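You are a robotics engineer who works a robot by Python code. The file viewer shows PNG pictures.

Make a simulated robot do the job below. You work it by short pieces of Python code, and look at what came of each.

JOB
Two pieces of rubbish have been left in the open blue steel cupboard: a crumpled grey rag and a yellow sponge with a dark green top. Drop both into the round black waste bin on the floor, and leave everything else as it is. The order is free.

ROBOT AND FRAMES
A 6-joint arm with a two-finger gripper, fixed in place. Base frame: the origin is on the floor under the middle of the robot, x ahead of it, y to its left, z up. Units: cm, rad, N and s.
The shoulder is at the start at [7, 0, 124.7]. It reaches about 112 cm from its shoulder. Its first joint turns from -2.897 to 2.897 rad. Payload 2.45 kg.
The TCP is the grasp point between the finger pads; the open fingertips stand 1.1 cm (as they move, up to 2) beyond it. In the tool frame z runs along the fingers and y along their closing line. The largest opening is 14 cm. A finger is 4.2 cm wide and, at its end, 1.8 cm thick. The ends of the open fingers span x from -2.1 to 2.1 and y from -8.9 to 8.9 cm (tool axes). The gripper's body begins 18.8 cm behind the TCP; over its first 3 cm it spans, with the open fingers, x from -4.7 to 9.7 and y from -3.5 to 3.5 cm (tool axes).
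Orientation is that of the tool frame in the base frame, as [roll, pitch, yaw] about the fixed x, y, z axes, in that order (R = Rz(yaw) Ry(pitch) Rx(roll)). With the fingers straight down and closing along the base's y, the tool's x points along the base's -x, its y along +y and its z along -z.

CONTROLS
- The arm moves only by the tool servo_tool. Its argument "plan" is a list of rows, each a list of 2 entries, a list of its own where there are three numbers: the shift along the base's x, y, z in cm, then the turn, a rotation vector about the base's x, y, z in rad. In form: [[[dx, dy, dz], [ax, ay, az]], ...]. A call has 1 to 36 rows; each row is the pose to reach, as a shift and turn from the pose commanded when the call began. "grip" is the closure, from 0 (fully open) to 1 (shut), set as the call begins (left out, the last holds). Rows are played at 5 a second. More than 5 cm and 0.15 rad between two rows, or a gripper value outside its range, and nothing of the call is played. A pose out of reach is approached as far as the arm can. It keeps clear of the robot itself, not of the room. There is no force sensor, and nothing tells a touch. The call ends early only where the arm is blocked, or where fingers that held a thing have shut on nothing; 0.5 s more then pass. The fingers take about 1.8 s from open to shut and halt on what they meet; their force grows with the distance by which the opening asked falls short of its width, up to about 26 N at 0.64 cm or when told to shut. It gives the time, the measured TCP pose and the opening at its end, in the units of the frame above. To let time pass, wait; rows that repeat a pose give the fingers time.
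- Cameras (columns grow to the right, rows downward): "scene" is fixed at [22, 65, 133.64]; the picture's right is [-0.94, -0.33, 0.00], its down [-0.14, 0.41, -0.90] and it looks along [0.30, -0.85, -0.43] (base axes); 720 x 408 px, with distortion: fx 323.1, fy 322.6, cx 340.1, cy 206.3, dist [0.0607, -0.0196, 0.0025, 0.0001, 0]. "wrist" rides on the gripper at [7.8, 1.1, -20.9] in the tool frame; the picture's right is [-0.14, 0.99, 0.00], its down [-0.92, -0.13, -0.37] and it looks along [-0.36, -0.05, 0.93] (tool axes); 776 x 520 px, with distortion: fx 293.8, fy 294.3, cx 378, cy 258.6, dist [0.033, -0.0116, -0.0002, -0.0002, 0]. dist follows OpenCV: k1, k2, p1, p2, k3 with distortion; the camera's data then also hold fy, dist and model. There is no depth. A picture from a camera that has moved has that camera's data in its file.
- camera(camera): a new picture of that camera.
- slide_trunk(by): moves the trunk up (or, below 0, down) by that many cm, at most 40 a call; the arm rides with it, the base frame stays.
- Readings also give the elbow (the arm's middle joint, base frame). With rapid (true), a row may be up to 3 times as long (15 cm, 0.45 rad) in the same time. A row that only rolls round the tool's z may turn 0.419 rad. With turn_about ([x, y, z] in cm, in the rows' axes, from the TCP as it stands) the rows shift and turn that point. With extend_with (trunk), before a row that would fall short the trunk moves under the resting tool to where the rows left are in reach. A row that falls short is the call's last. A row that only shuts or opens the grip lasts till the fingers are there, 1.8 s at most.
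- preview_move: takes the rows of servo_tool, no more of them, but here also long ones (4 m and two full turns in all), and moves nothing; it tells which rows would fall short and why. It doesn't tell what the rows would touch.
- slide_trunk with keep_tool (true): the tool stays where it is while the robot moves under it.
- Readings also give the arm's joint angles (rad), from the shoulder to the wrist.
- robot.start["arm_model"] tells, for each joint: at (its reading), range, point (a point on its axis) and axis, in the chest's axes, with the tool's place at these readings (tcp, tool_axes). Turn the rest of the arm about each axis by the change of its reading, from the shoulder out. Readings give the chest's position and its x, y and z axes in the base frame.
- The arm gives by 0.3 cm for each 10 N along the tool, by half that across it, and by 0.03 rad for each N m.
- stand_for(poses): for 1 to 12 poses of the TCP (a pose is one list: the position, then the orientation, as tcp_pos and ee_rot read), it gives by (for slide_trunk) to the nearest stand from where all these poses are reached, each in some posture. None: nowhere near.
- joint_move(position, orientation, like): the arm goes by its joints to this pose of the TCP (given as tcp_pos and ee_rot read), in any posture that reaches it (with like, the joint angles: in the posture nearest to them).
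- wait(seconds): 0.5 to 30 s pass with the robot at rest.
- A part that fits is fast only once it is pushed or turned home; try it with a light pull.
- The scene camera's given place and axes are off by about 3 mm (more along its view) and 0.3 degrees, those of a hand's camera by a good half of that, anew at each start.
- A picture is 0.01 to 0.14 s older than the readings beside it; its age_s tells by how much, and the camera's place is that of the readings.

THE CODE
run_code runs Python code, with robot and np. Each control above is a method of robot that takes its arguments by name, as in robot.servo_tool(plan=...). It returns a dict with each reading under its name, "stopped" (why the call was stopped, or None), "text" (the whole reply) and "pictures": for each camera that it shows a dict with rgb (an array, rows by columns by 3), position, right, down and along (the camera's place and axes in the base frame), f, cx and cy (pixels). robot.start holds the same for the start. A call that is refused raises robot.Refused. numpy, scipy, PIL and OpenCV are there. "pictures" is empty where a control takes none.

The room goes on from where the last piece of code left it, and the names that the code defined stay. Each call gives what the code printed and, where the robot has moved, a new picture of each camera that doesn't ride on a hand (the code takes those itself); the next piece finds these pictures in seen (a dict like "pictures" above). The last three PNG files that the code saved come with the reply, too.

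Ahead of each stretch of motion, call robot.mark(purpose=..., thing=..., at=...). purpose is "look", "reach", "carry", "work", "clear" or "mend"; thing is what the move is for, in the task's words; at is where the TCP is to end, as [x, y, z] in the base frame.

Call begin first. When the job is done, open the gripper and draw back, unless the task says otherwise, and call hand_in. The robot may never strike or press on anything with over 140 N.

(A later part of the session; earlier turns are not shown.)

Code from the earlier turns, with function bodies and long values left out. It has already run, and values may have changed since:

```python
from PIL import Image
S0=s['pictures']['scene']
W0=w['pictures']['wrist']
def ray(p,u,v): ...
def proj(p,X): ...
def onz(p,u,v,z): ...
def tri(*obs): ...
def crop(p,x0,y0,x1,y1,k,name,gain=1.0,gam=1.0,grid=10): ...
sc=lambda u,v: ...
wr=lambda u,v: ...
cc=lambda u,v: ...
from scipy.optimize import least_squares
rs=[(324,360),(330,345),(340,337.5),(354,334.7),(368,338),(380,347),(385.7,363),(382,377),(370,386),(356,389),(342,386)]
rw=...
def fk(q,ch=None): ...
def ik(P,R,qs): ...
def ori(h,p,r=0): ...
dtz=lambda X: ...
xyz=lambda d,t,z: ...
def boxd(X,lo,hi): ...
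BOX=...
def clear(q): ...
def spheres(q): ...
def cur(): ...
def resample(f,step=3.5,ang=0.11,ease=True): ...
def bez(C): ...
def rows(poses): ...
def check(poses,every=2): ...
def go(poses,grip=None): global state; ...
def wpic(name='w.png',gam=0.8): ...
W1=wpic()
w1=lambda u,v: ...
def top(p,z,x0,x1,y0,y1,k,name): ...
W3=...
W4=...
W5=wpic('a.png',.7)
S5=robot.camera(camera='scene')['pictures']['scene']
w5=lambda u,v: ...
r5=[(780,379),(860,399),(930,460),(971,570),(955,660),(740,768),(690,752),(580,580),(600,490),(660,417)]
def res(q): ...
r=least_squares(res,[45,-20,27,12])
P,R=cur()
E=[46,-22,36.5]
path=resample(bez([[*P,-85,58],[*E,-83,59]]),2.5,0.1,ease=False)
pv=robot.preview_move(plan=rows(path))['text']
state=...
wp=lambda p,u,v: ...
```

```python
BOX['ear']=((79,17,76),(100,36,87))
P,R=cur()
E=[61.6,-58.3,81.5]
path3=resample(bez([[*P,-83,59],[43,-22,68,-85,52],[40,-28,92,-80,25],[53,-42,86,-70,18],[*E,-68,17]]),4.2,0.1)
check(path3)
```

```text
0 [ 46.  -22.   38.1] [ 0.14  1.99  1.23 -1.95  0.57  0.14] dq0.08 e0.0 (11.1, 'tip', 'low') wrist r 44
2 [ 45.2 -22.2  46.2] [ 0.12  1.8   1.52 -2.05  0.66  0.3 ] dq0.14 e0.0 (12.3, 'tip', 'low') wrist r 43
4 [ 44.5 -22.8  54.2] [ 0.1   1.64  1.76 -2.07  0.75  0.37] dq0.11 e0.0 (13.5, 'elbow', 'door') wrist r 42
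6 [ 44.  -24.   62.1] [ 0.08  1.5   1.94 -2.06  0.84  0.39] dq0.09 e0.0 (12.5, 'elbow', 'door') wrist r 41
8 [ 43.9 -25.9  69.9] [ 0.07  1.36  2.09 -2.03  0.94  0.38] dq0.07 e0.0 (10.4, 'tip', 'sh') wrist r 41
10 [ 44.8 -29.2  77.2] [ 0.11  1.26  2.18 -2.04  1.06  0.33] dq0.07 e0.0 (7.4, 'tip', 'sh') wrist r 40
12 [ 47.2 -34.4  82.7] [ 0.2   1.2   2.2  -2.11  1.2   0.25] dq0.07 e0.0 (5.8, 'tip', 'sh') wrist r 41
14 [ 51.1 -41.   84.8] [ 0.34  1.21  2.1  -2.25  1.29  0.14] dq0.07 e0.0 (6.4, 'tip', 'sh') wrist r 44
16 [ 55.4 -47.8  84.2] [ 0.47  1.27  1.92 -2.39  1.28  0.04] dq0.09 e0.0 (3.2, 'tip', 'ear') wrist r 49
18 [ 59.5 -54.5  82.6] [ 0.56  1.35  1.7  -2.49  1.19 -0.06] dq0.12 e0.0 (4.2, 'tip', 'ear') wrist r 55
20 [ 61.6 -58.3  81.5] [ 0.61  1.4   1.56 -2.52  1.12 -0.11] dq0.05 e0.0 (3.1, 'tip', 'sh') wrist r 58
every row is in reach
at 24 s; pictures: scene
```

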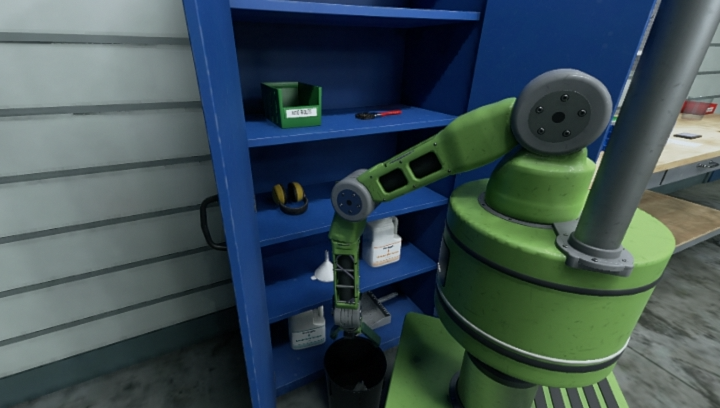

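```python
path3=resample(bez([[*P,-83,59],[43,-22,68,-85,52],[39,-28,92,-80,25],[52,-43,86,-70,18],[*E,-68,17]]),4.2,0.1)
robot.mark(purpose='reach',thing='yellow sponge',at=E)
go(path3,0)
W7=wpic('a.png',.7)
top(W7,79.3,55,80,-80,-55,36,'b.png')
S7=robot.camera(camera='scene')['pictures']['scene'];crop(S7,260,80,420,240,6,'c.png',gam=.6)
```

```text
time_s: 28.5
tcp_pos: [61.53, -58.08, 81.86]
ee_rot: [-3.131, -1.277, -1.198]
finger_gap: 13.93
joint angles: [0.606, 1.389, 0.0, 1.574, -2.522, 1.129, -0.105]
elbow: [41.09, -23.77, 127.98]
joints allow a turn about the tool's z of: [2.967, -2.793]
trunk travel left (down, up): [-5.7, 17.3]
chest position: [3.95, 0.0, 124.63]
chest axes: [[1.0, 0.0, 0.0001], [0.0, 1.0, -0.0001], [-0.0001, 0.0001, 1.0]]
at 28 s; pictures: scene, a.png, b.png, c.png
```

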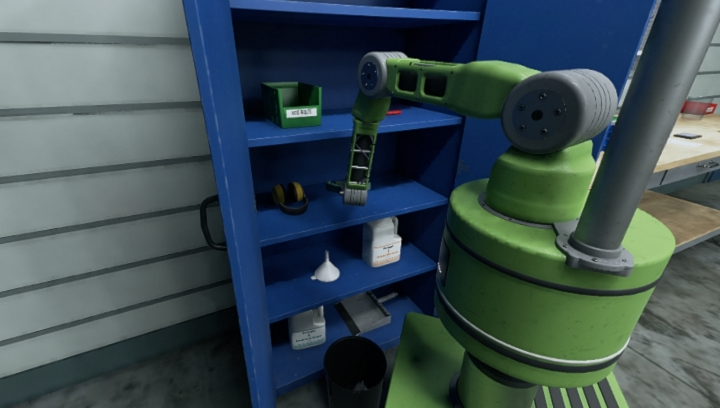

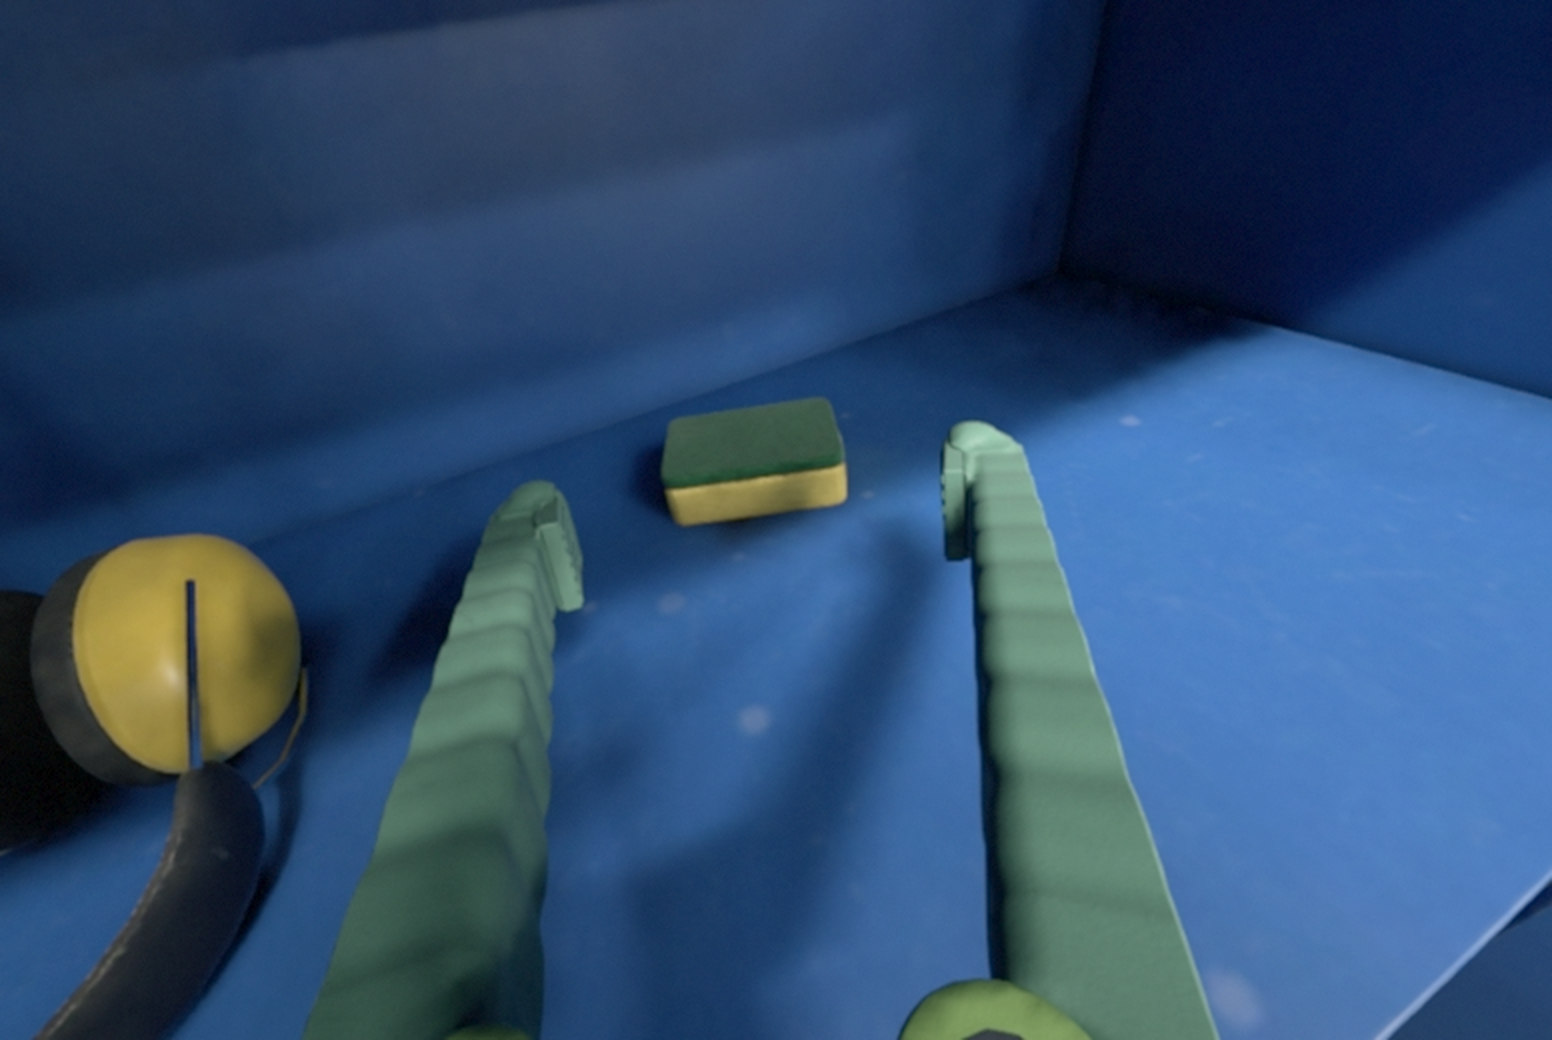

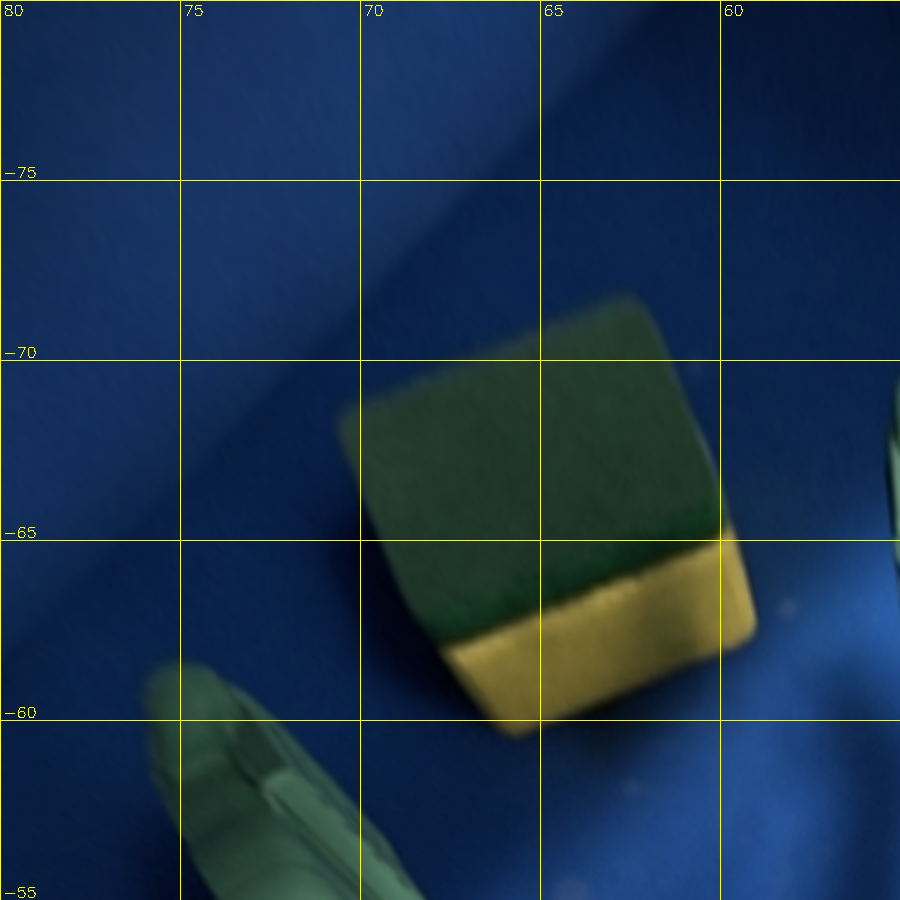

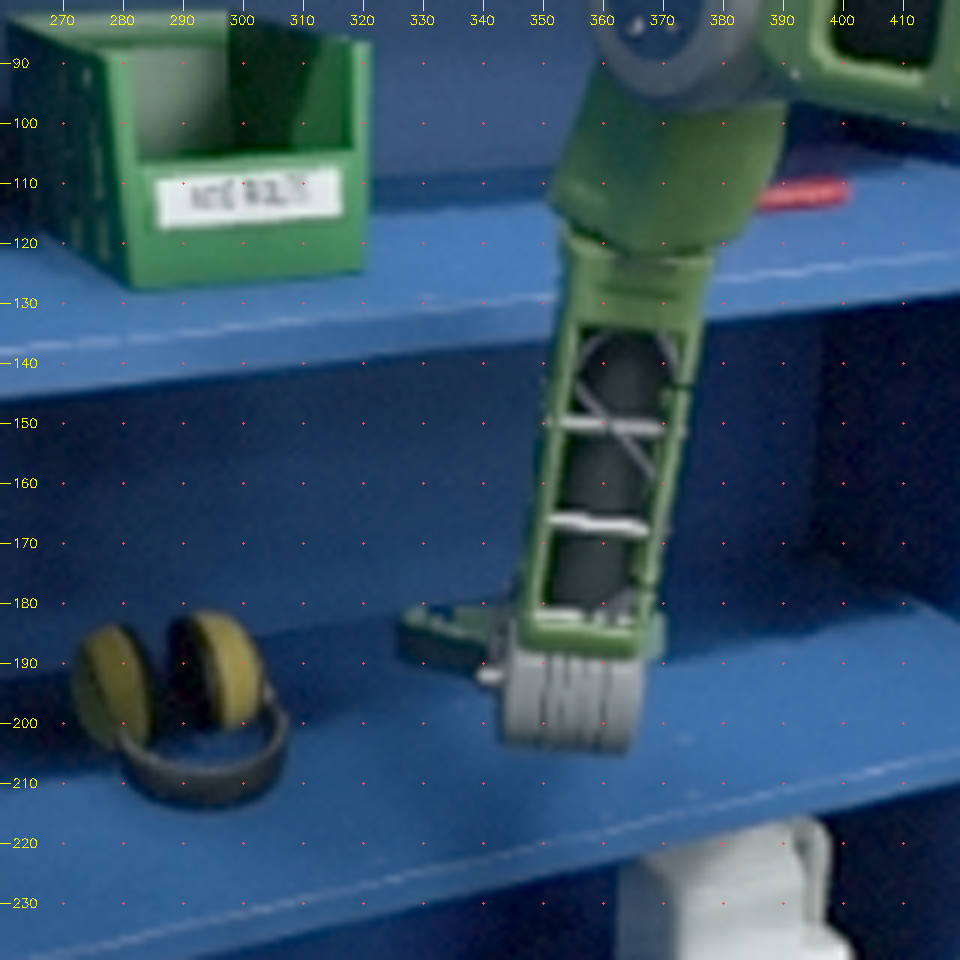

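```python
P,R=cur()
G=[65.2,-67.5,78.7]
path=resample(bez([[*P,-68,17],[63.4,-63,80,-68,17],[*G,-68,17]]),2.4,0.1)
robot.mark(purpose='reach',thing='yellow sponge',at=G)
go(path)
if state['stopped'] is None and np.linalg.norm(cur()[0]-G)<0.8:
    state=robot.servo_tool(plan=[[[0,0,0],[0,0,0]]],grip=1);print(state['text'])
W8=wpic('a.png',.7)
```

```text
time_s: 30.0
tcp_pos: [65.12, -67.81, 78.65]
ee_rot: [3.123, -1.273, -1.17]
finger_gap: 13.93
joint angles: [0.698, 1.555, 0.0, 1.161, -2.532, 0.909, -0.257]
elbow: [39.16, -26.96, 121.35]
joints allow a turn about the tool's z of: [3.142, -2.618]
trunk travel left (down, up): [-5.7, 17.3]
chest position: [3.95, -0.01, 124.63]
chest axes: [[1.0, 0.0, 0.0], [0.0, 1.0, 0.0001], [0.0, -0.0001, 1.0]]
time_s: 33.4
tcp_pos: [65.26, -67.65, 79.11]
ee_rot: [3.132, -1.277, -1.18]
finger_gap: 3.11
joint angles: [0.696, 1.546, 0.0, 1.169, -2.531, 0.909, -0.253]
elbow: [38.98, -27.07, 121.88]
joints allow a turn about the tool's z of: [3.142, -2.618]
trunk travel left (down, up): [-5.7, 17.3]
chest position: [3.99, 0.15, 124.76]
chest axes: [[1.0, 0.0, 0.0006], [0.0, 1.0, -0.0006], [-0.0006, 0.0006, 1.0]]
at 33 s; pictures: scene, a.png
```

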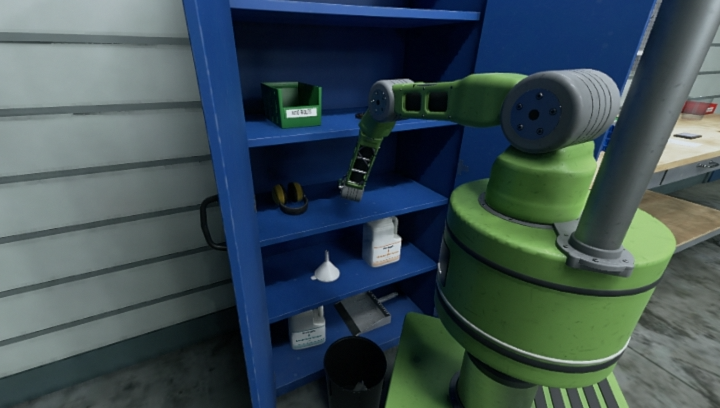

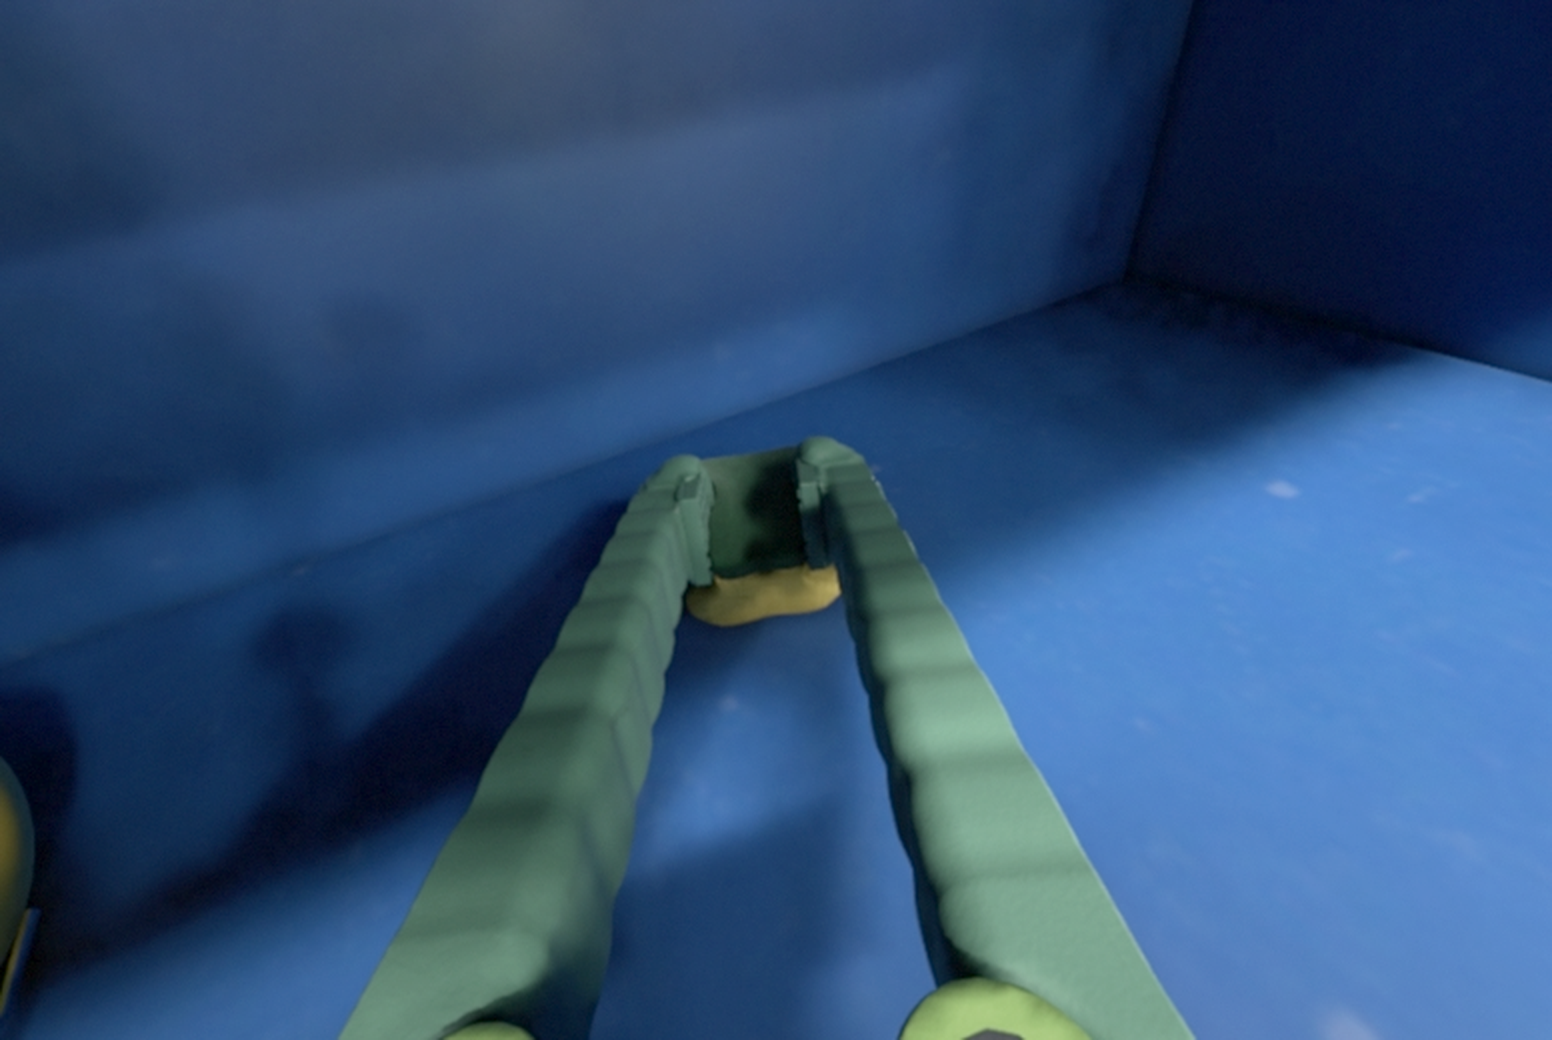

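```python
P,R=cur()
E=[57.5,-52.5,83]
path=resample(bez([[*P,-68,17],[64,-64.8,81.8,-68,16],[*E,-69,18]]),2.8,0.1)
robot.mark(purpose='carry',thing='yellow sponge',at=E)
go(path,0.56)
W9=wpic('a.png',.7)
S9=robot.camera(camera='scene')['pictures']['scene'];crop(S9,310,150,410,230,10,'c.png',gam=.6)
crop(W9,300,190,460,340,6,'b.png',gam=.7)
```

```text
time_s: 35.4
tcp_pos: [57.44, -52.41, 82.66]
ee_rot: [-3.135, -1.254, -1.202]
finger_gap: 6.32
joint angles: [0.553, 1.326, 0.0, 1.794, -2.494, 1.236, -0.012]
elbow: [42.12, -21.7, 131.11]
joints allow a turn about the tool's z of: [2.967, -2.967]
trunk travel left (down, up): [-5.7, 17.3]
chest position: [4.08, 0.01, 124.81]
chest axes: [[1.0, 0.0, 0.0], [0.0, 1.0, -0.0001], [0.0, 0.0001, 1.0]]
at 35 s; pictures: scene, a.png, c.png, b.png
```

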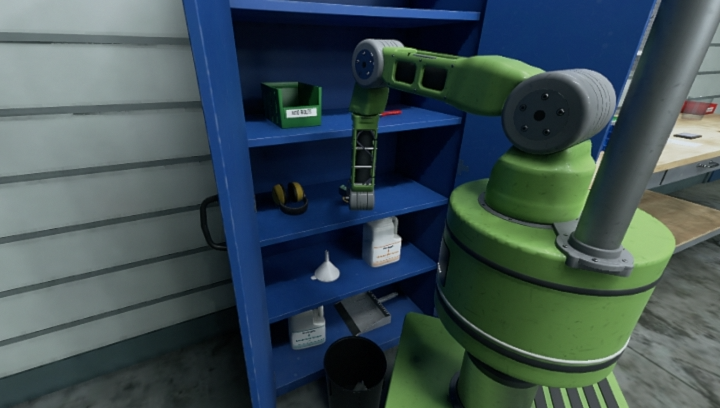

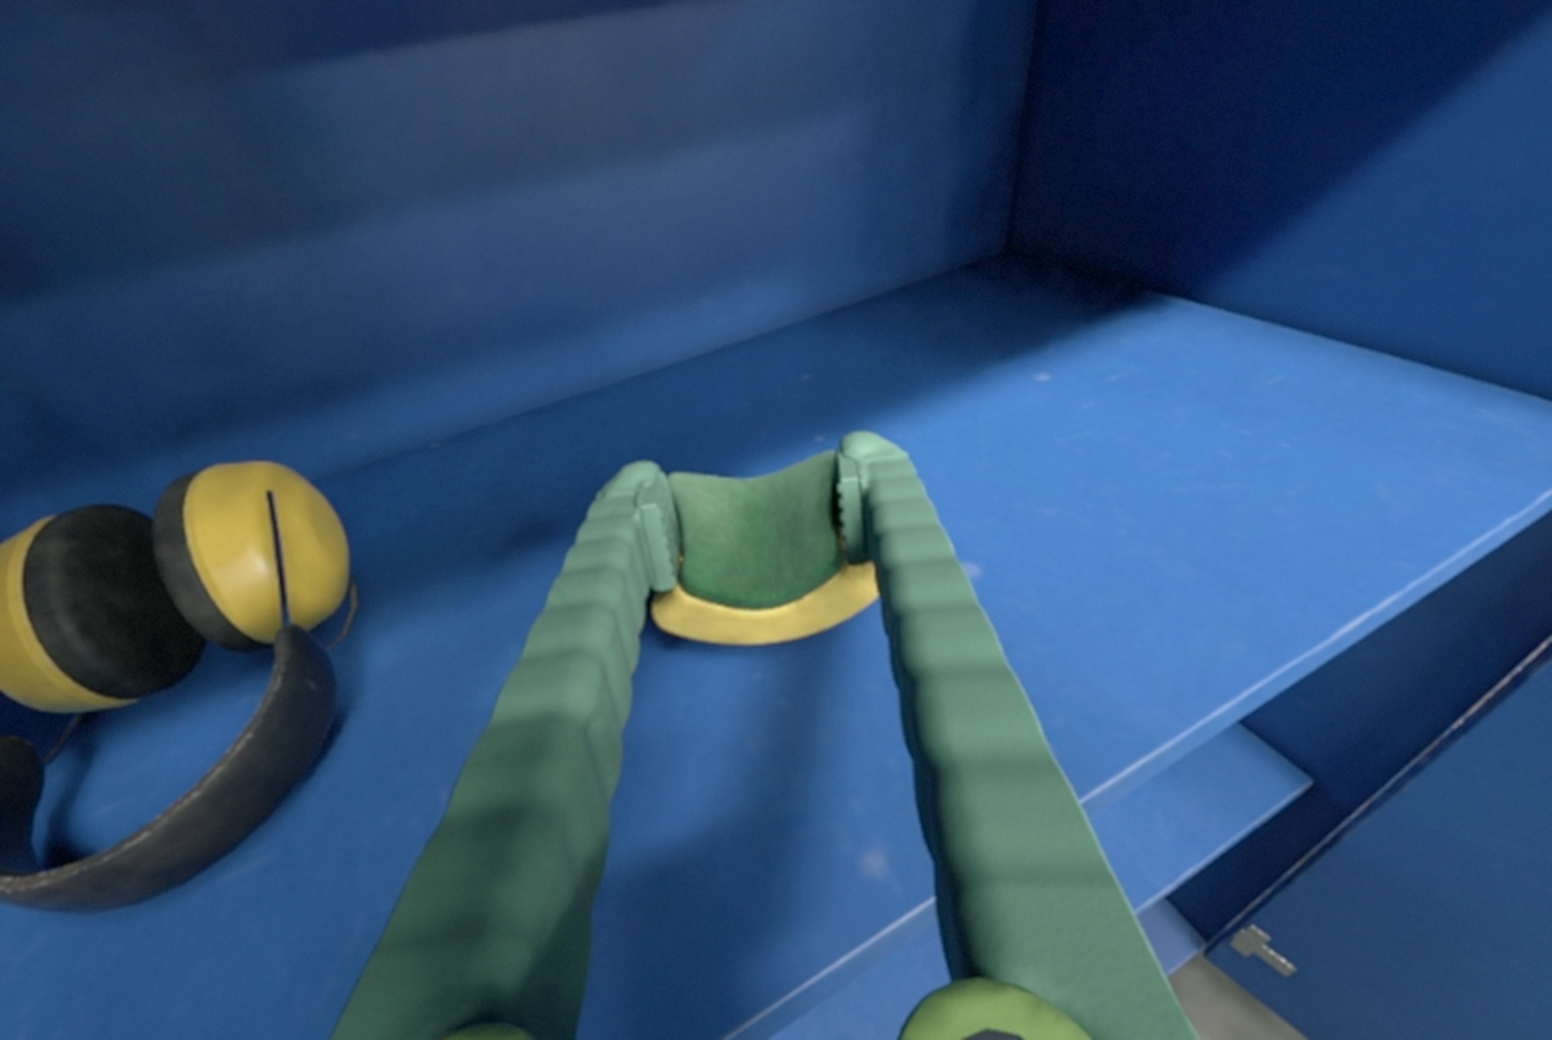

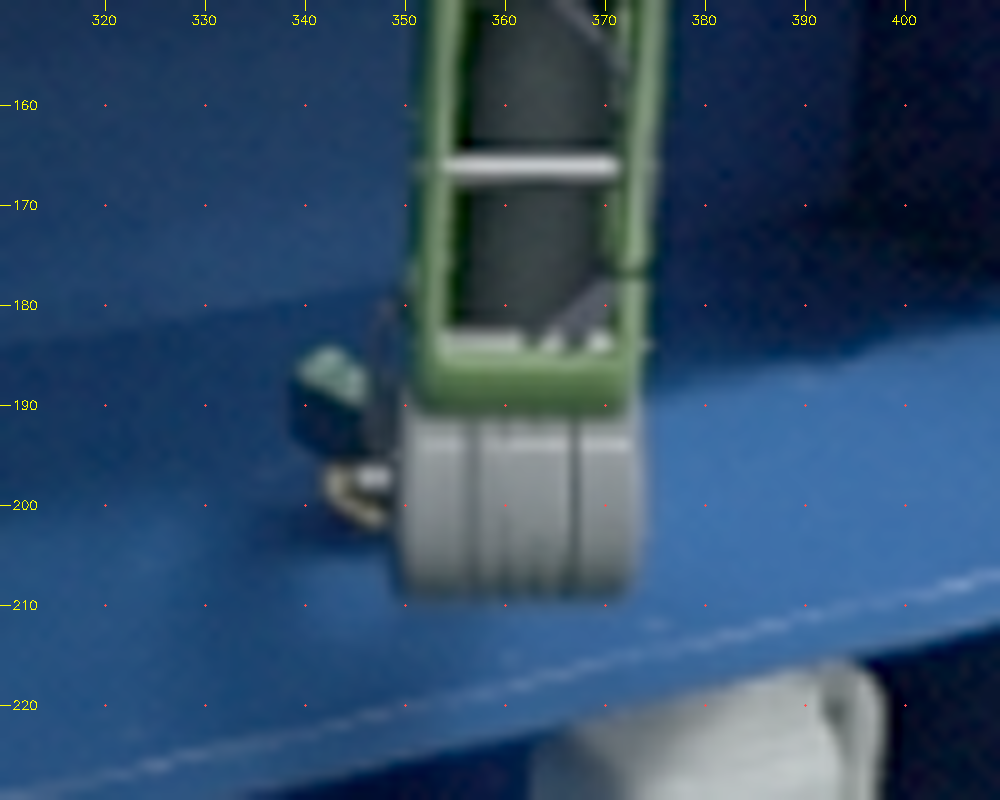

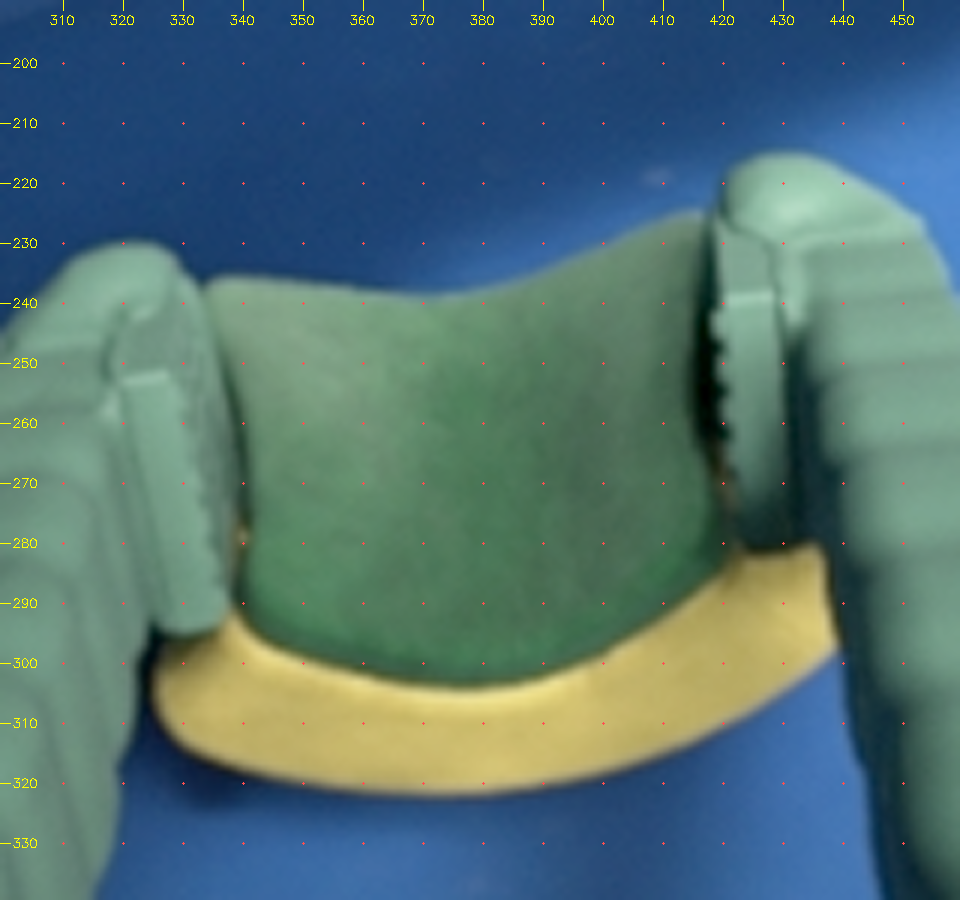

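```python
import time
time.sleep(2.5)
r_=robot.camera(camera='wrist');W10=r_['pictures']['wrist'];print(r_['text'][:200])
crop(W10,300,190,460,340,6,'b.png',gam=.7)
def edge(p):
    a=p['rgb'].astype(float);y=(a[...,0]-a[...,2])>35
    return [(np.where(y[270:340,c])[0][[0,-1]]+270).tolist() for c in(335,350,375,400,425)]
print(edge(W9));print(edge(W10))
print(np.abs(W9['rgb'][230:330,320:440].astype(float)-W10['rgb'][230:330,320:440]).mean())
```

```text
taken
[[296, 315], [299, 319], [305, 321], [299, 317], [283, 307]]
[[296, 315], [299, 319], [304, 321], [299, 317], [283, 307]]
1.0666944444444444
at 35 s; pictures: b.png
```

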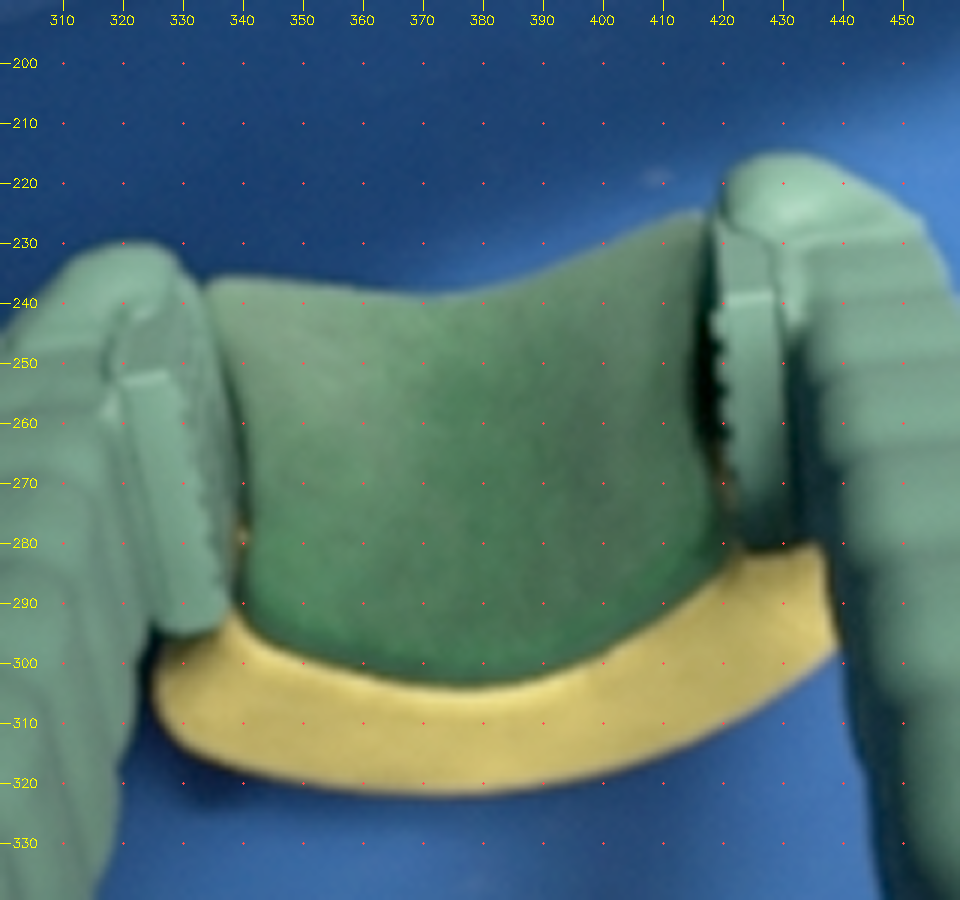

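```python
state=robot.wait(seconds=0.8);print(state['time_s'],state['finger_gap'])
W10=robot.camera(camera='wrist')['pictures']['wrist']
print(edge(W9));print(edge(W10))
print(np.abs(W9['rgb'][230:330,320:440].astype(float)-W10['rgb'][230:330,320:440]).mean())
crop(W10,300,190,460,340,6,'b.png',gam=.7)
P,R=cur()
E=[45.7,-22,36.8]
path4=resample(bez([[*P,-69,18],[48,-38,87.5,-72,20],[39,-27,84,-80,30],[44,-22,62,-84,50],[*E,-83,58]]),3.8,0.1)
check(path4)
```

```text
36.2 6.32
[[296, 315], [299, 319], [305, 321], [299, 317], [283, 307]]
[[296, 316], [299, 319], [305, 321], [299, 318], [283, 307]]
1.4673611111111111
0 [ 56.4 -50.9  83.1] [ 0.53  1.31  1.84 -2.46  1.26  0.01] dq0.05 e0.0 (3.9, 'tip', 'ear') wrist r 51
2 [ 52.3 -44.7  84.3] [ 0.43  1.25  2.03 -2.36  1.32  0.11] dq0.09 e0.0 (5.9, 'tip', 'sh') wrist r 46
4 [ 48.3 -38.4  83.5] [ 0.3   1.23  2.16 -2.23  1.31  0.22] dq0.07 e0.0 (5.2, 'tip', 'sh') wrist r 41
6 [ 45.2 -32.7  79.9] [ 0.17  1.27  2.2  -2.11  1.21  0.32] dq0.06 e0.0 (5.8, 'tip', 'sh') wrist r 39
8 [ 43.7 -28.4  73.9] [ 0.09  1.34  2.15 -2.05  1.08  0.38] dq0.07 e0.0 (8.6, 'tip', 'sh') wrist r 39
10 [ 43.4 -25.6  66.9] [ 0.06  1.45  2.03 -2.04  0.96  0.41] dq0.06 e0.0 (12.0, 'tip', 'sh') wrist r 40
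12 [ 43.7 -23.9  59.6] [ 0.07  1.57  1.88 -2.05  0.85  0.4 ] dq0.08 e0.0 (12.3, 'elbow', 'door') wrist r 41
14 [ 44.4 -22.8  52.2] [ 0.08  1.7   1.7  -2.05  0.76  0.36] dq0.10 e0.0 (13.5, 'elbow', 'door') wrist r 42
16 [ 45.1 -22.2  44.7] [ 0.11  1.85  1.47 -2.03  0.67  0.28] dq0.12 e0.0 (12.0, 'tip', 'low') wrist r 43
18 [ 45.6 -22.   38.1] [ 0.14  2.    1.23 -1.95  0.59  0.15] dq0.11 e0.0 (11.4, 'tip', 'low') wrist r 44
19 [ 45.7 -22.   36.8] [ 0.14  2.03  1.17 -1.93  0.58  0.11] dq0.06 e0.0 (11.4, 'tip', 'low') wrist r 44
every row is in reach
at 36 s; pictures: scene, b.png
```

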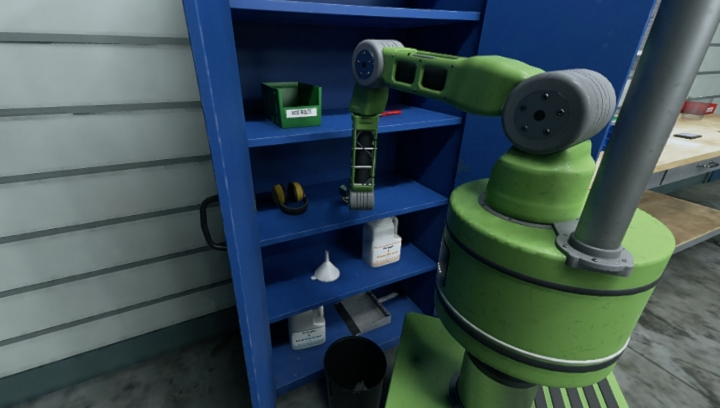

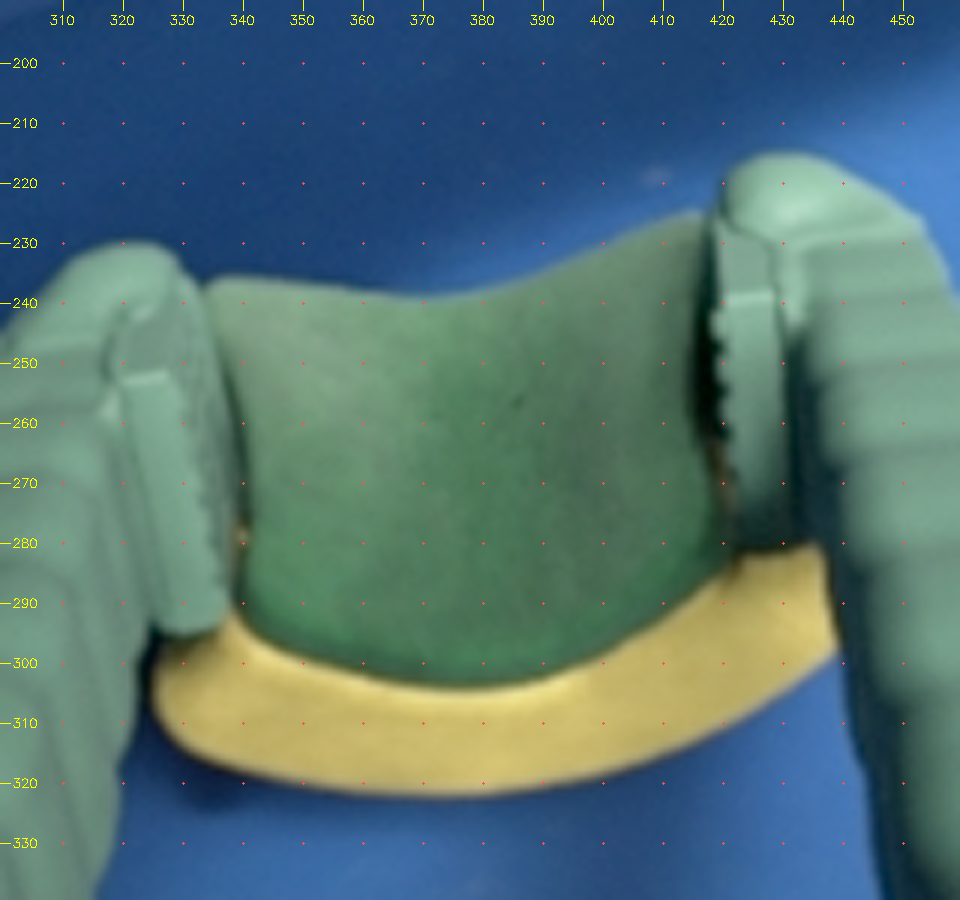

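```python
E=[45.6,-22.6,37]
path4=resample(bez([[*P,-69,18],[48,-38,88,-72,20],[40,-26,85,-80,30],[45,-22,62,-84,50],[*E,-83,60]]),3.8,0.1)
robot.mark(purpose='carry',thing='yellow sponge',at=E)
go(path4)
W11=wpic('a.png',.7)
```

```text
time_s: 40.6
tcp_pos: [45.47, -22.67, 36.8]
ee_rot: [3.14, -0.519, -1.454]
finger_gap: 6.32
joint angles: [0.188, 2.016, 0.0, 1.19, -1.974, 0.541, 0.115]
elbow: [42.03, -6.74, 103.18]
joints allow a turn about the tool's z of: [2.793, -3.142]
trunk travel left (down, up): [-5.7, 17.3]
chest position: [4.08, 0.01, 124.82]
chest axes: [[1.0, 0.0, 0.0], [0.0, 1.0, -0.0001], [0.0, 0.0001, 1.0]]
at 41 s; pictures: scene, a.png
```

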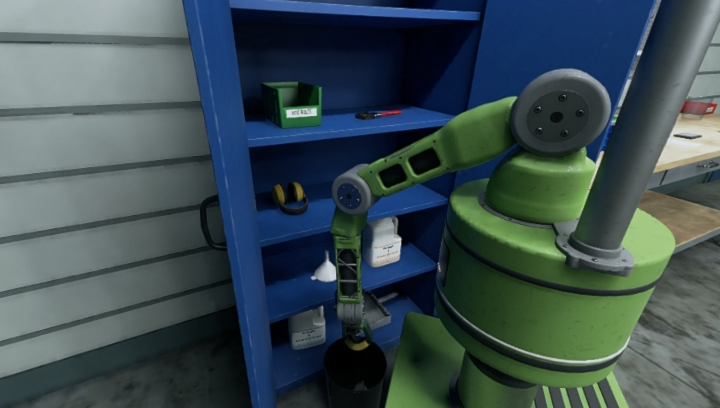

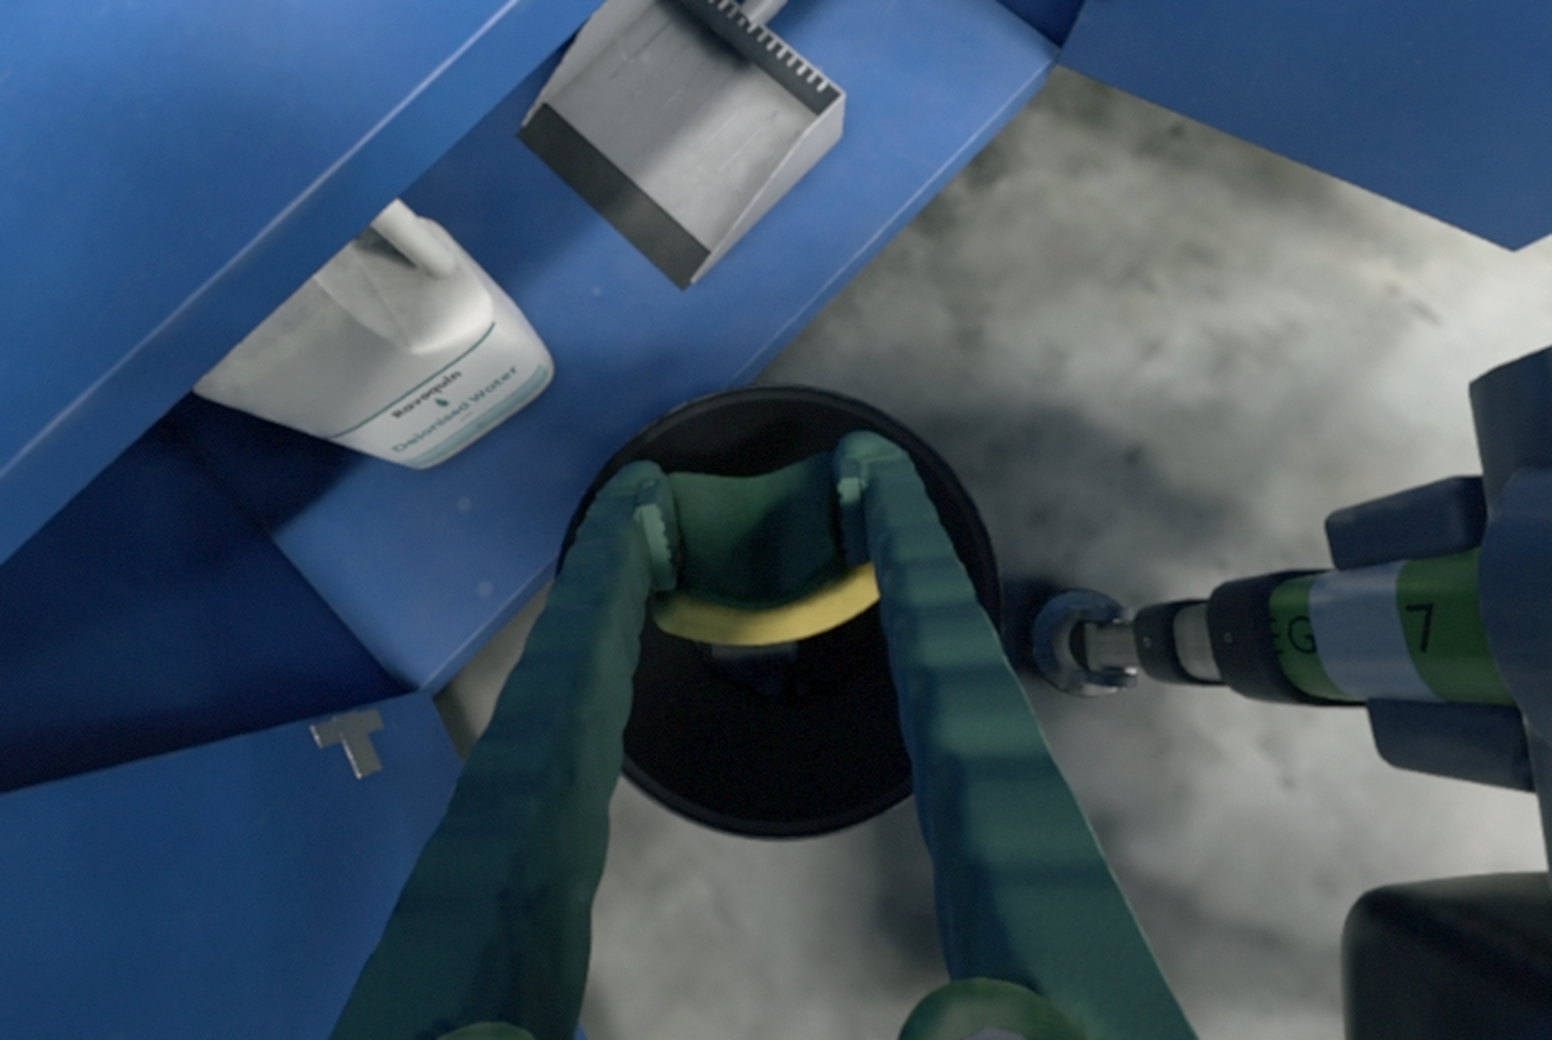

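```python
P,R=cur()
E=[44.5,-21.5,58]
up=resample(bez([[*P,-83,60],[*E,-83,58]]),4.0,0.1)
robot.mark(purpose='clear',thing='yellow sponge',at=E)
state=robot.servo_tool(plan=[[[0,0,0],[0,0,0]]],grip=0);print(state['finger_gap'],state['stopped'])
W12=robot.camera(camera='wrist')['pictures']['wrist']
go(up)
W13=wpic('a.png',.6)
crop(W12,270,180,510,430,4,'b.png',gam=.5,grid=50)
S13=robot.camera(camera='scene')['pictures']['scene']
Image.fromarray(np.hstack([S0['rgb'][60:,180:480],S13['rgb'][60:,180:480]])).resize((1800,1044),Image.LANCZOS).save('c.png')
```

```text
13.98 None
time_s: 44.1
tcp_pos: [44.48, -21.6, 58.08]
ee_rot: [3.136, -0.554, -1.439]
finger_gap: 13.98
joint angles: [0.138, 1.506, 0.0, 1.895, -2.175, 0.663, 0.407]
elbow: [48.56, -5.72, 123.43]
joints allow a turn about the tool's z of: [2.618, -3.316]
trunk travel left (down, up): [-5.7, 17.3]
chest position: [4.08, -0.01, 124.81]
chest axes: [[1.0, 0.0, 0.0], [0.0, 1.0, 0.0001], [0.0, -0.0001, 1.0]]
at 44 s; pictures: scene, a.png, b.png, c.png
```

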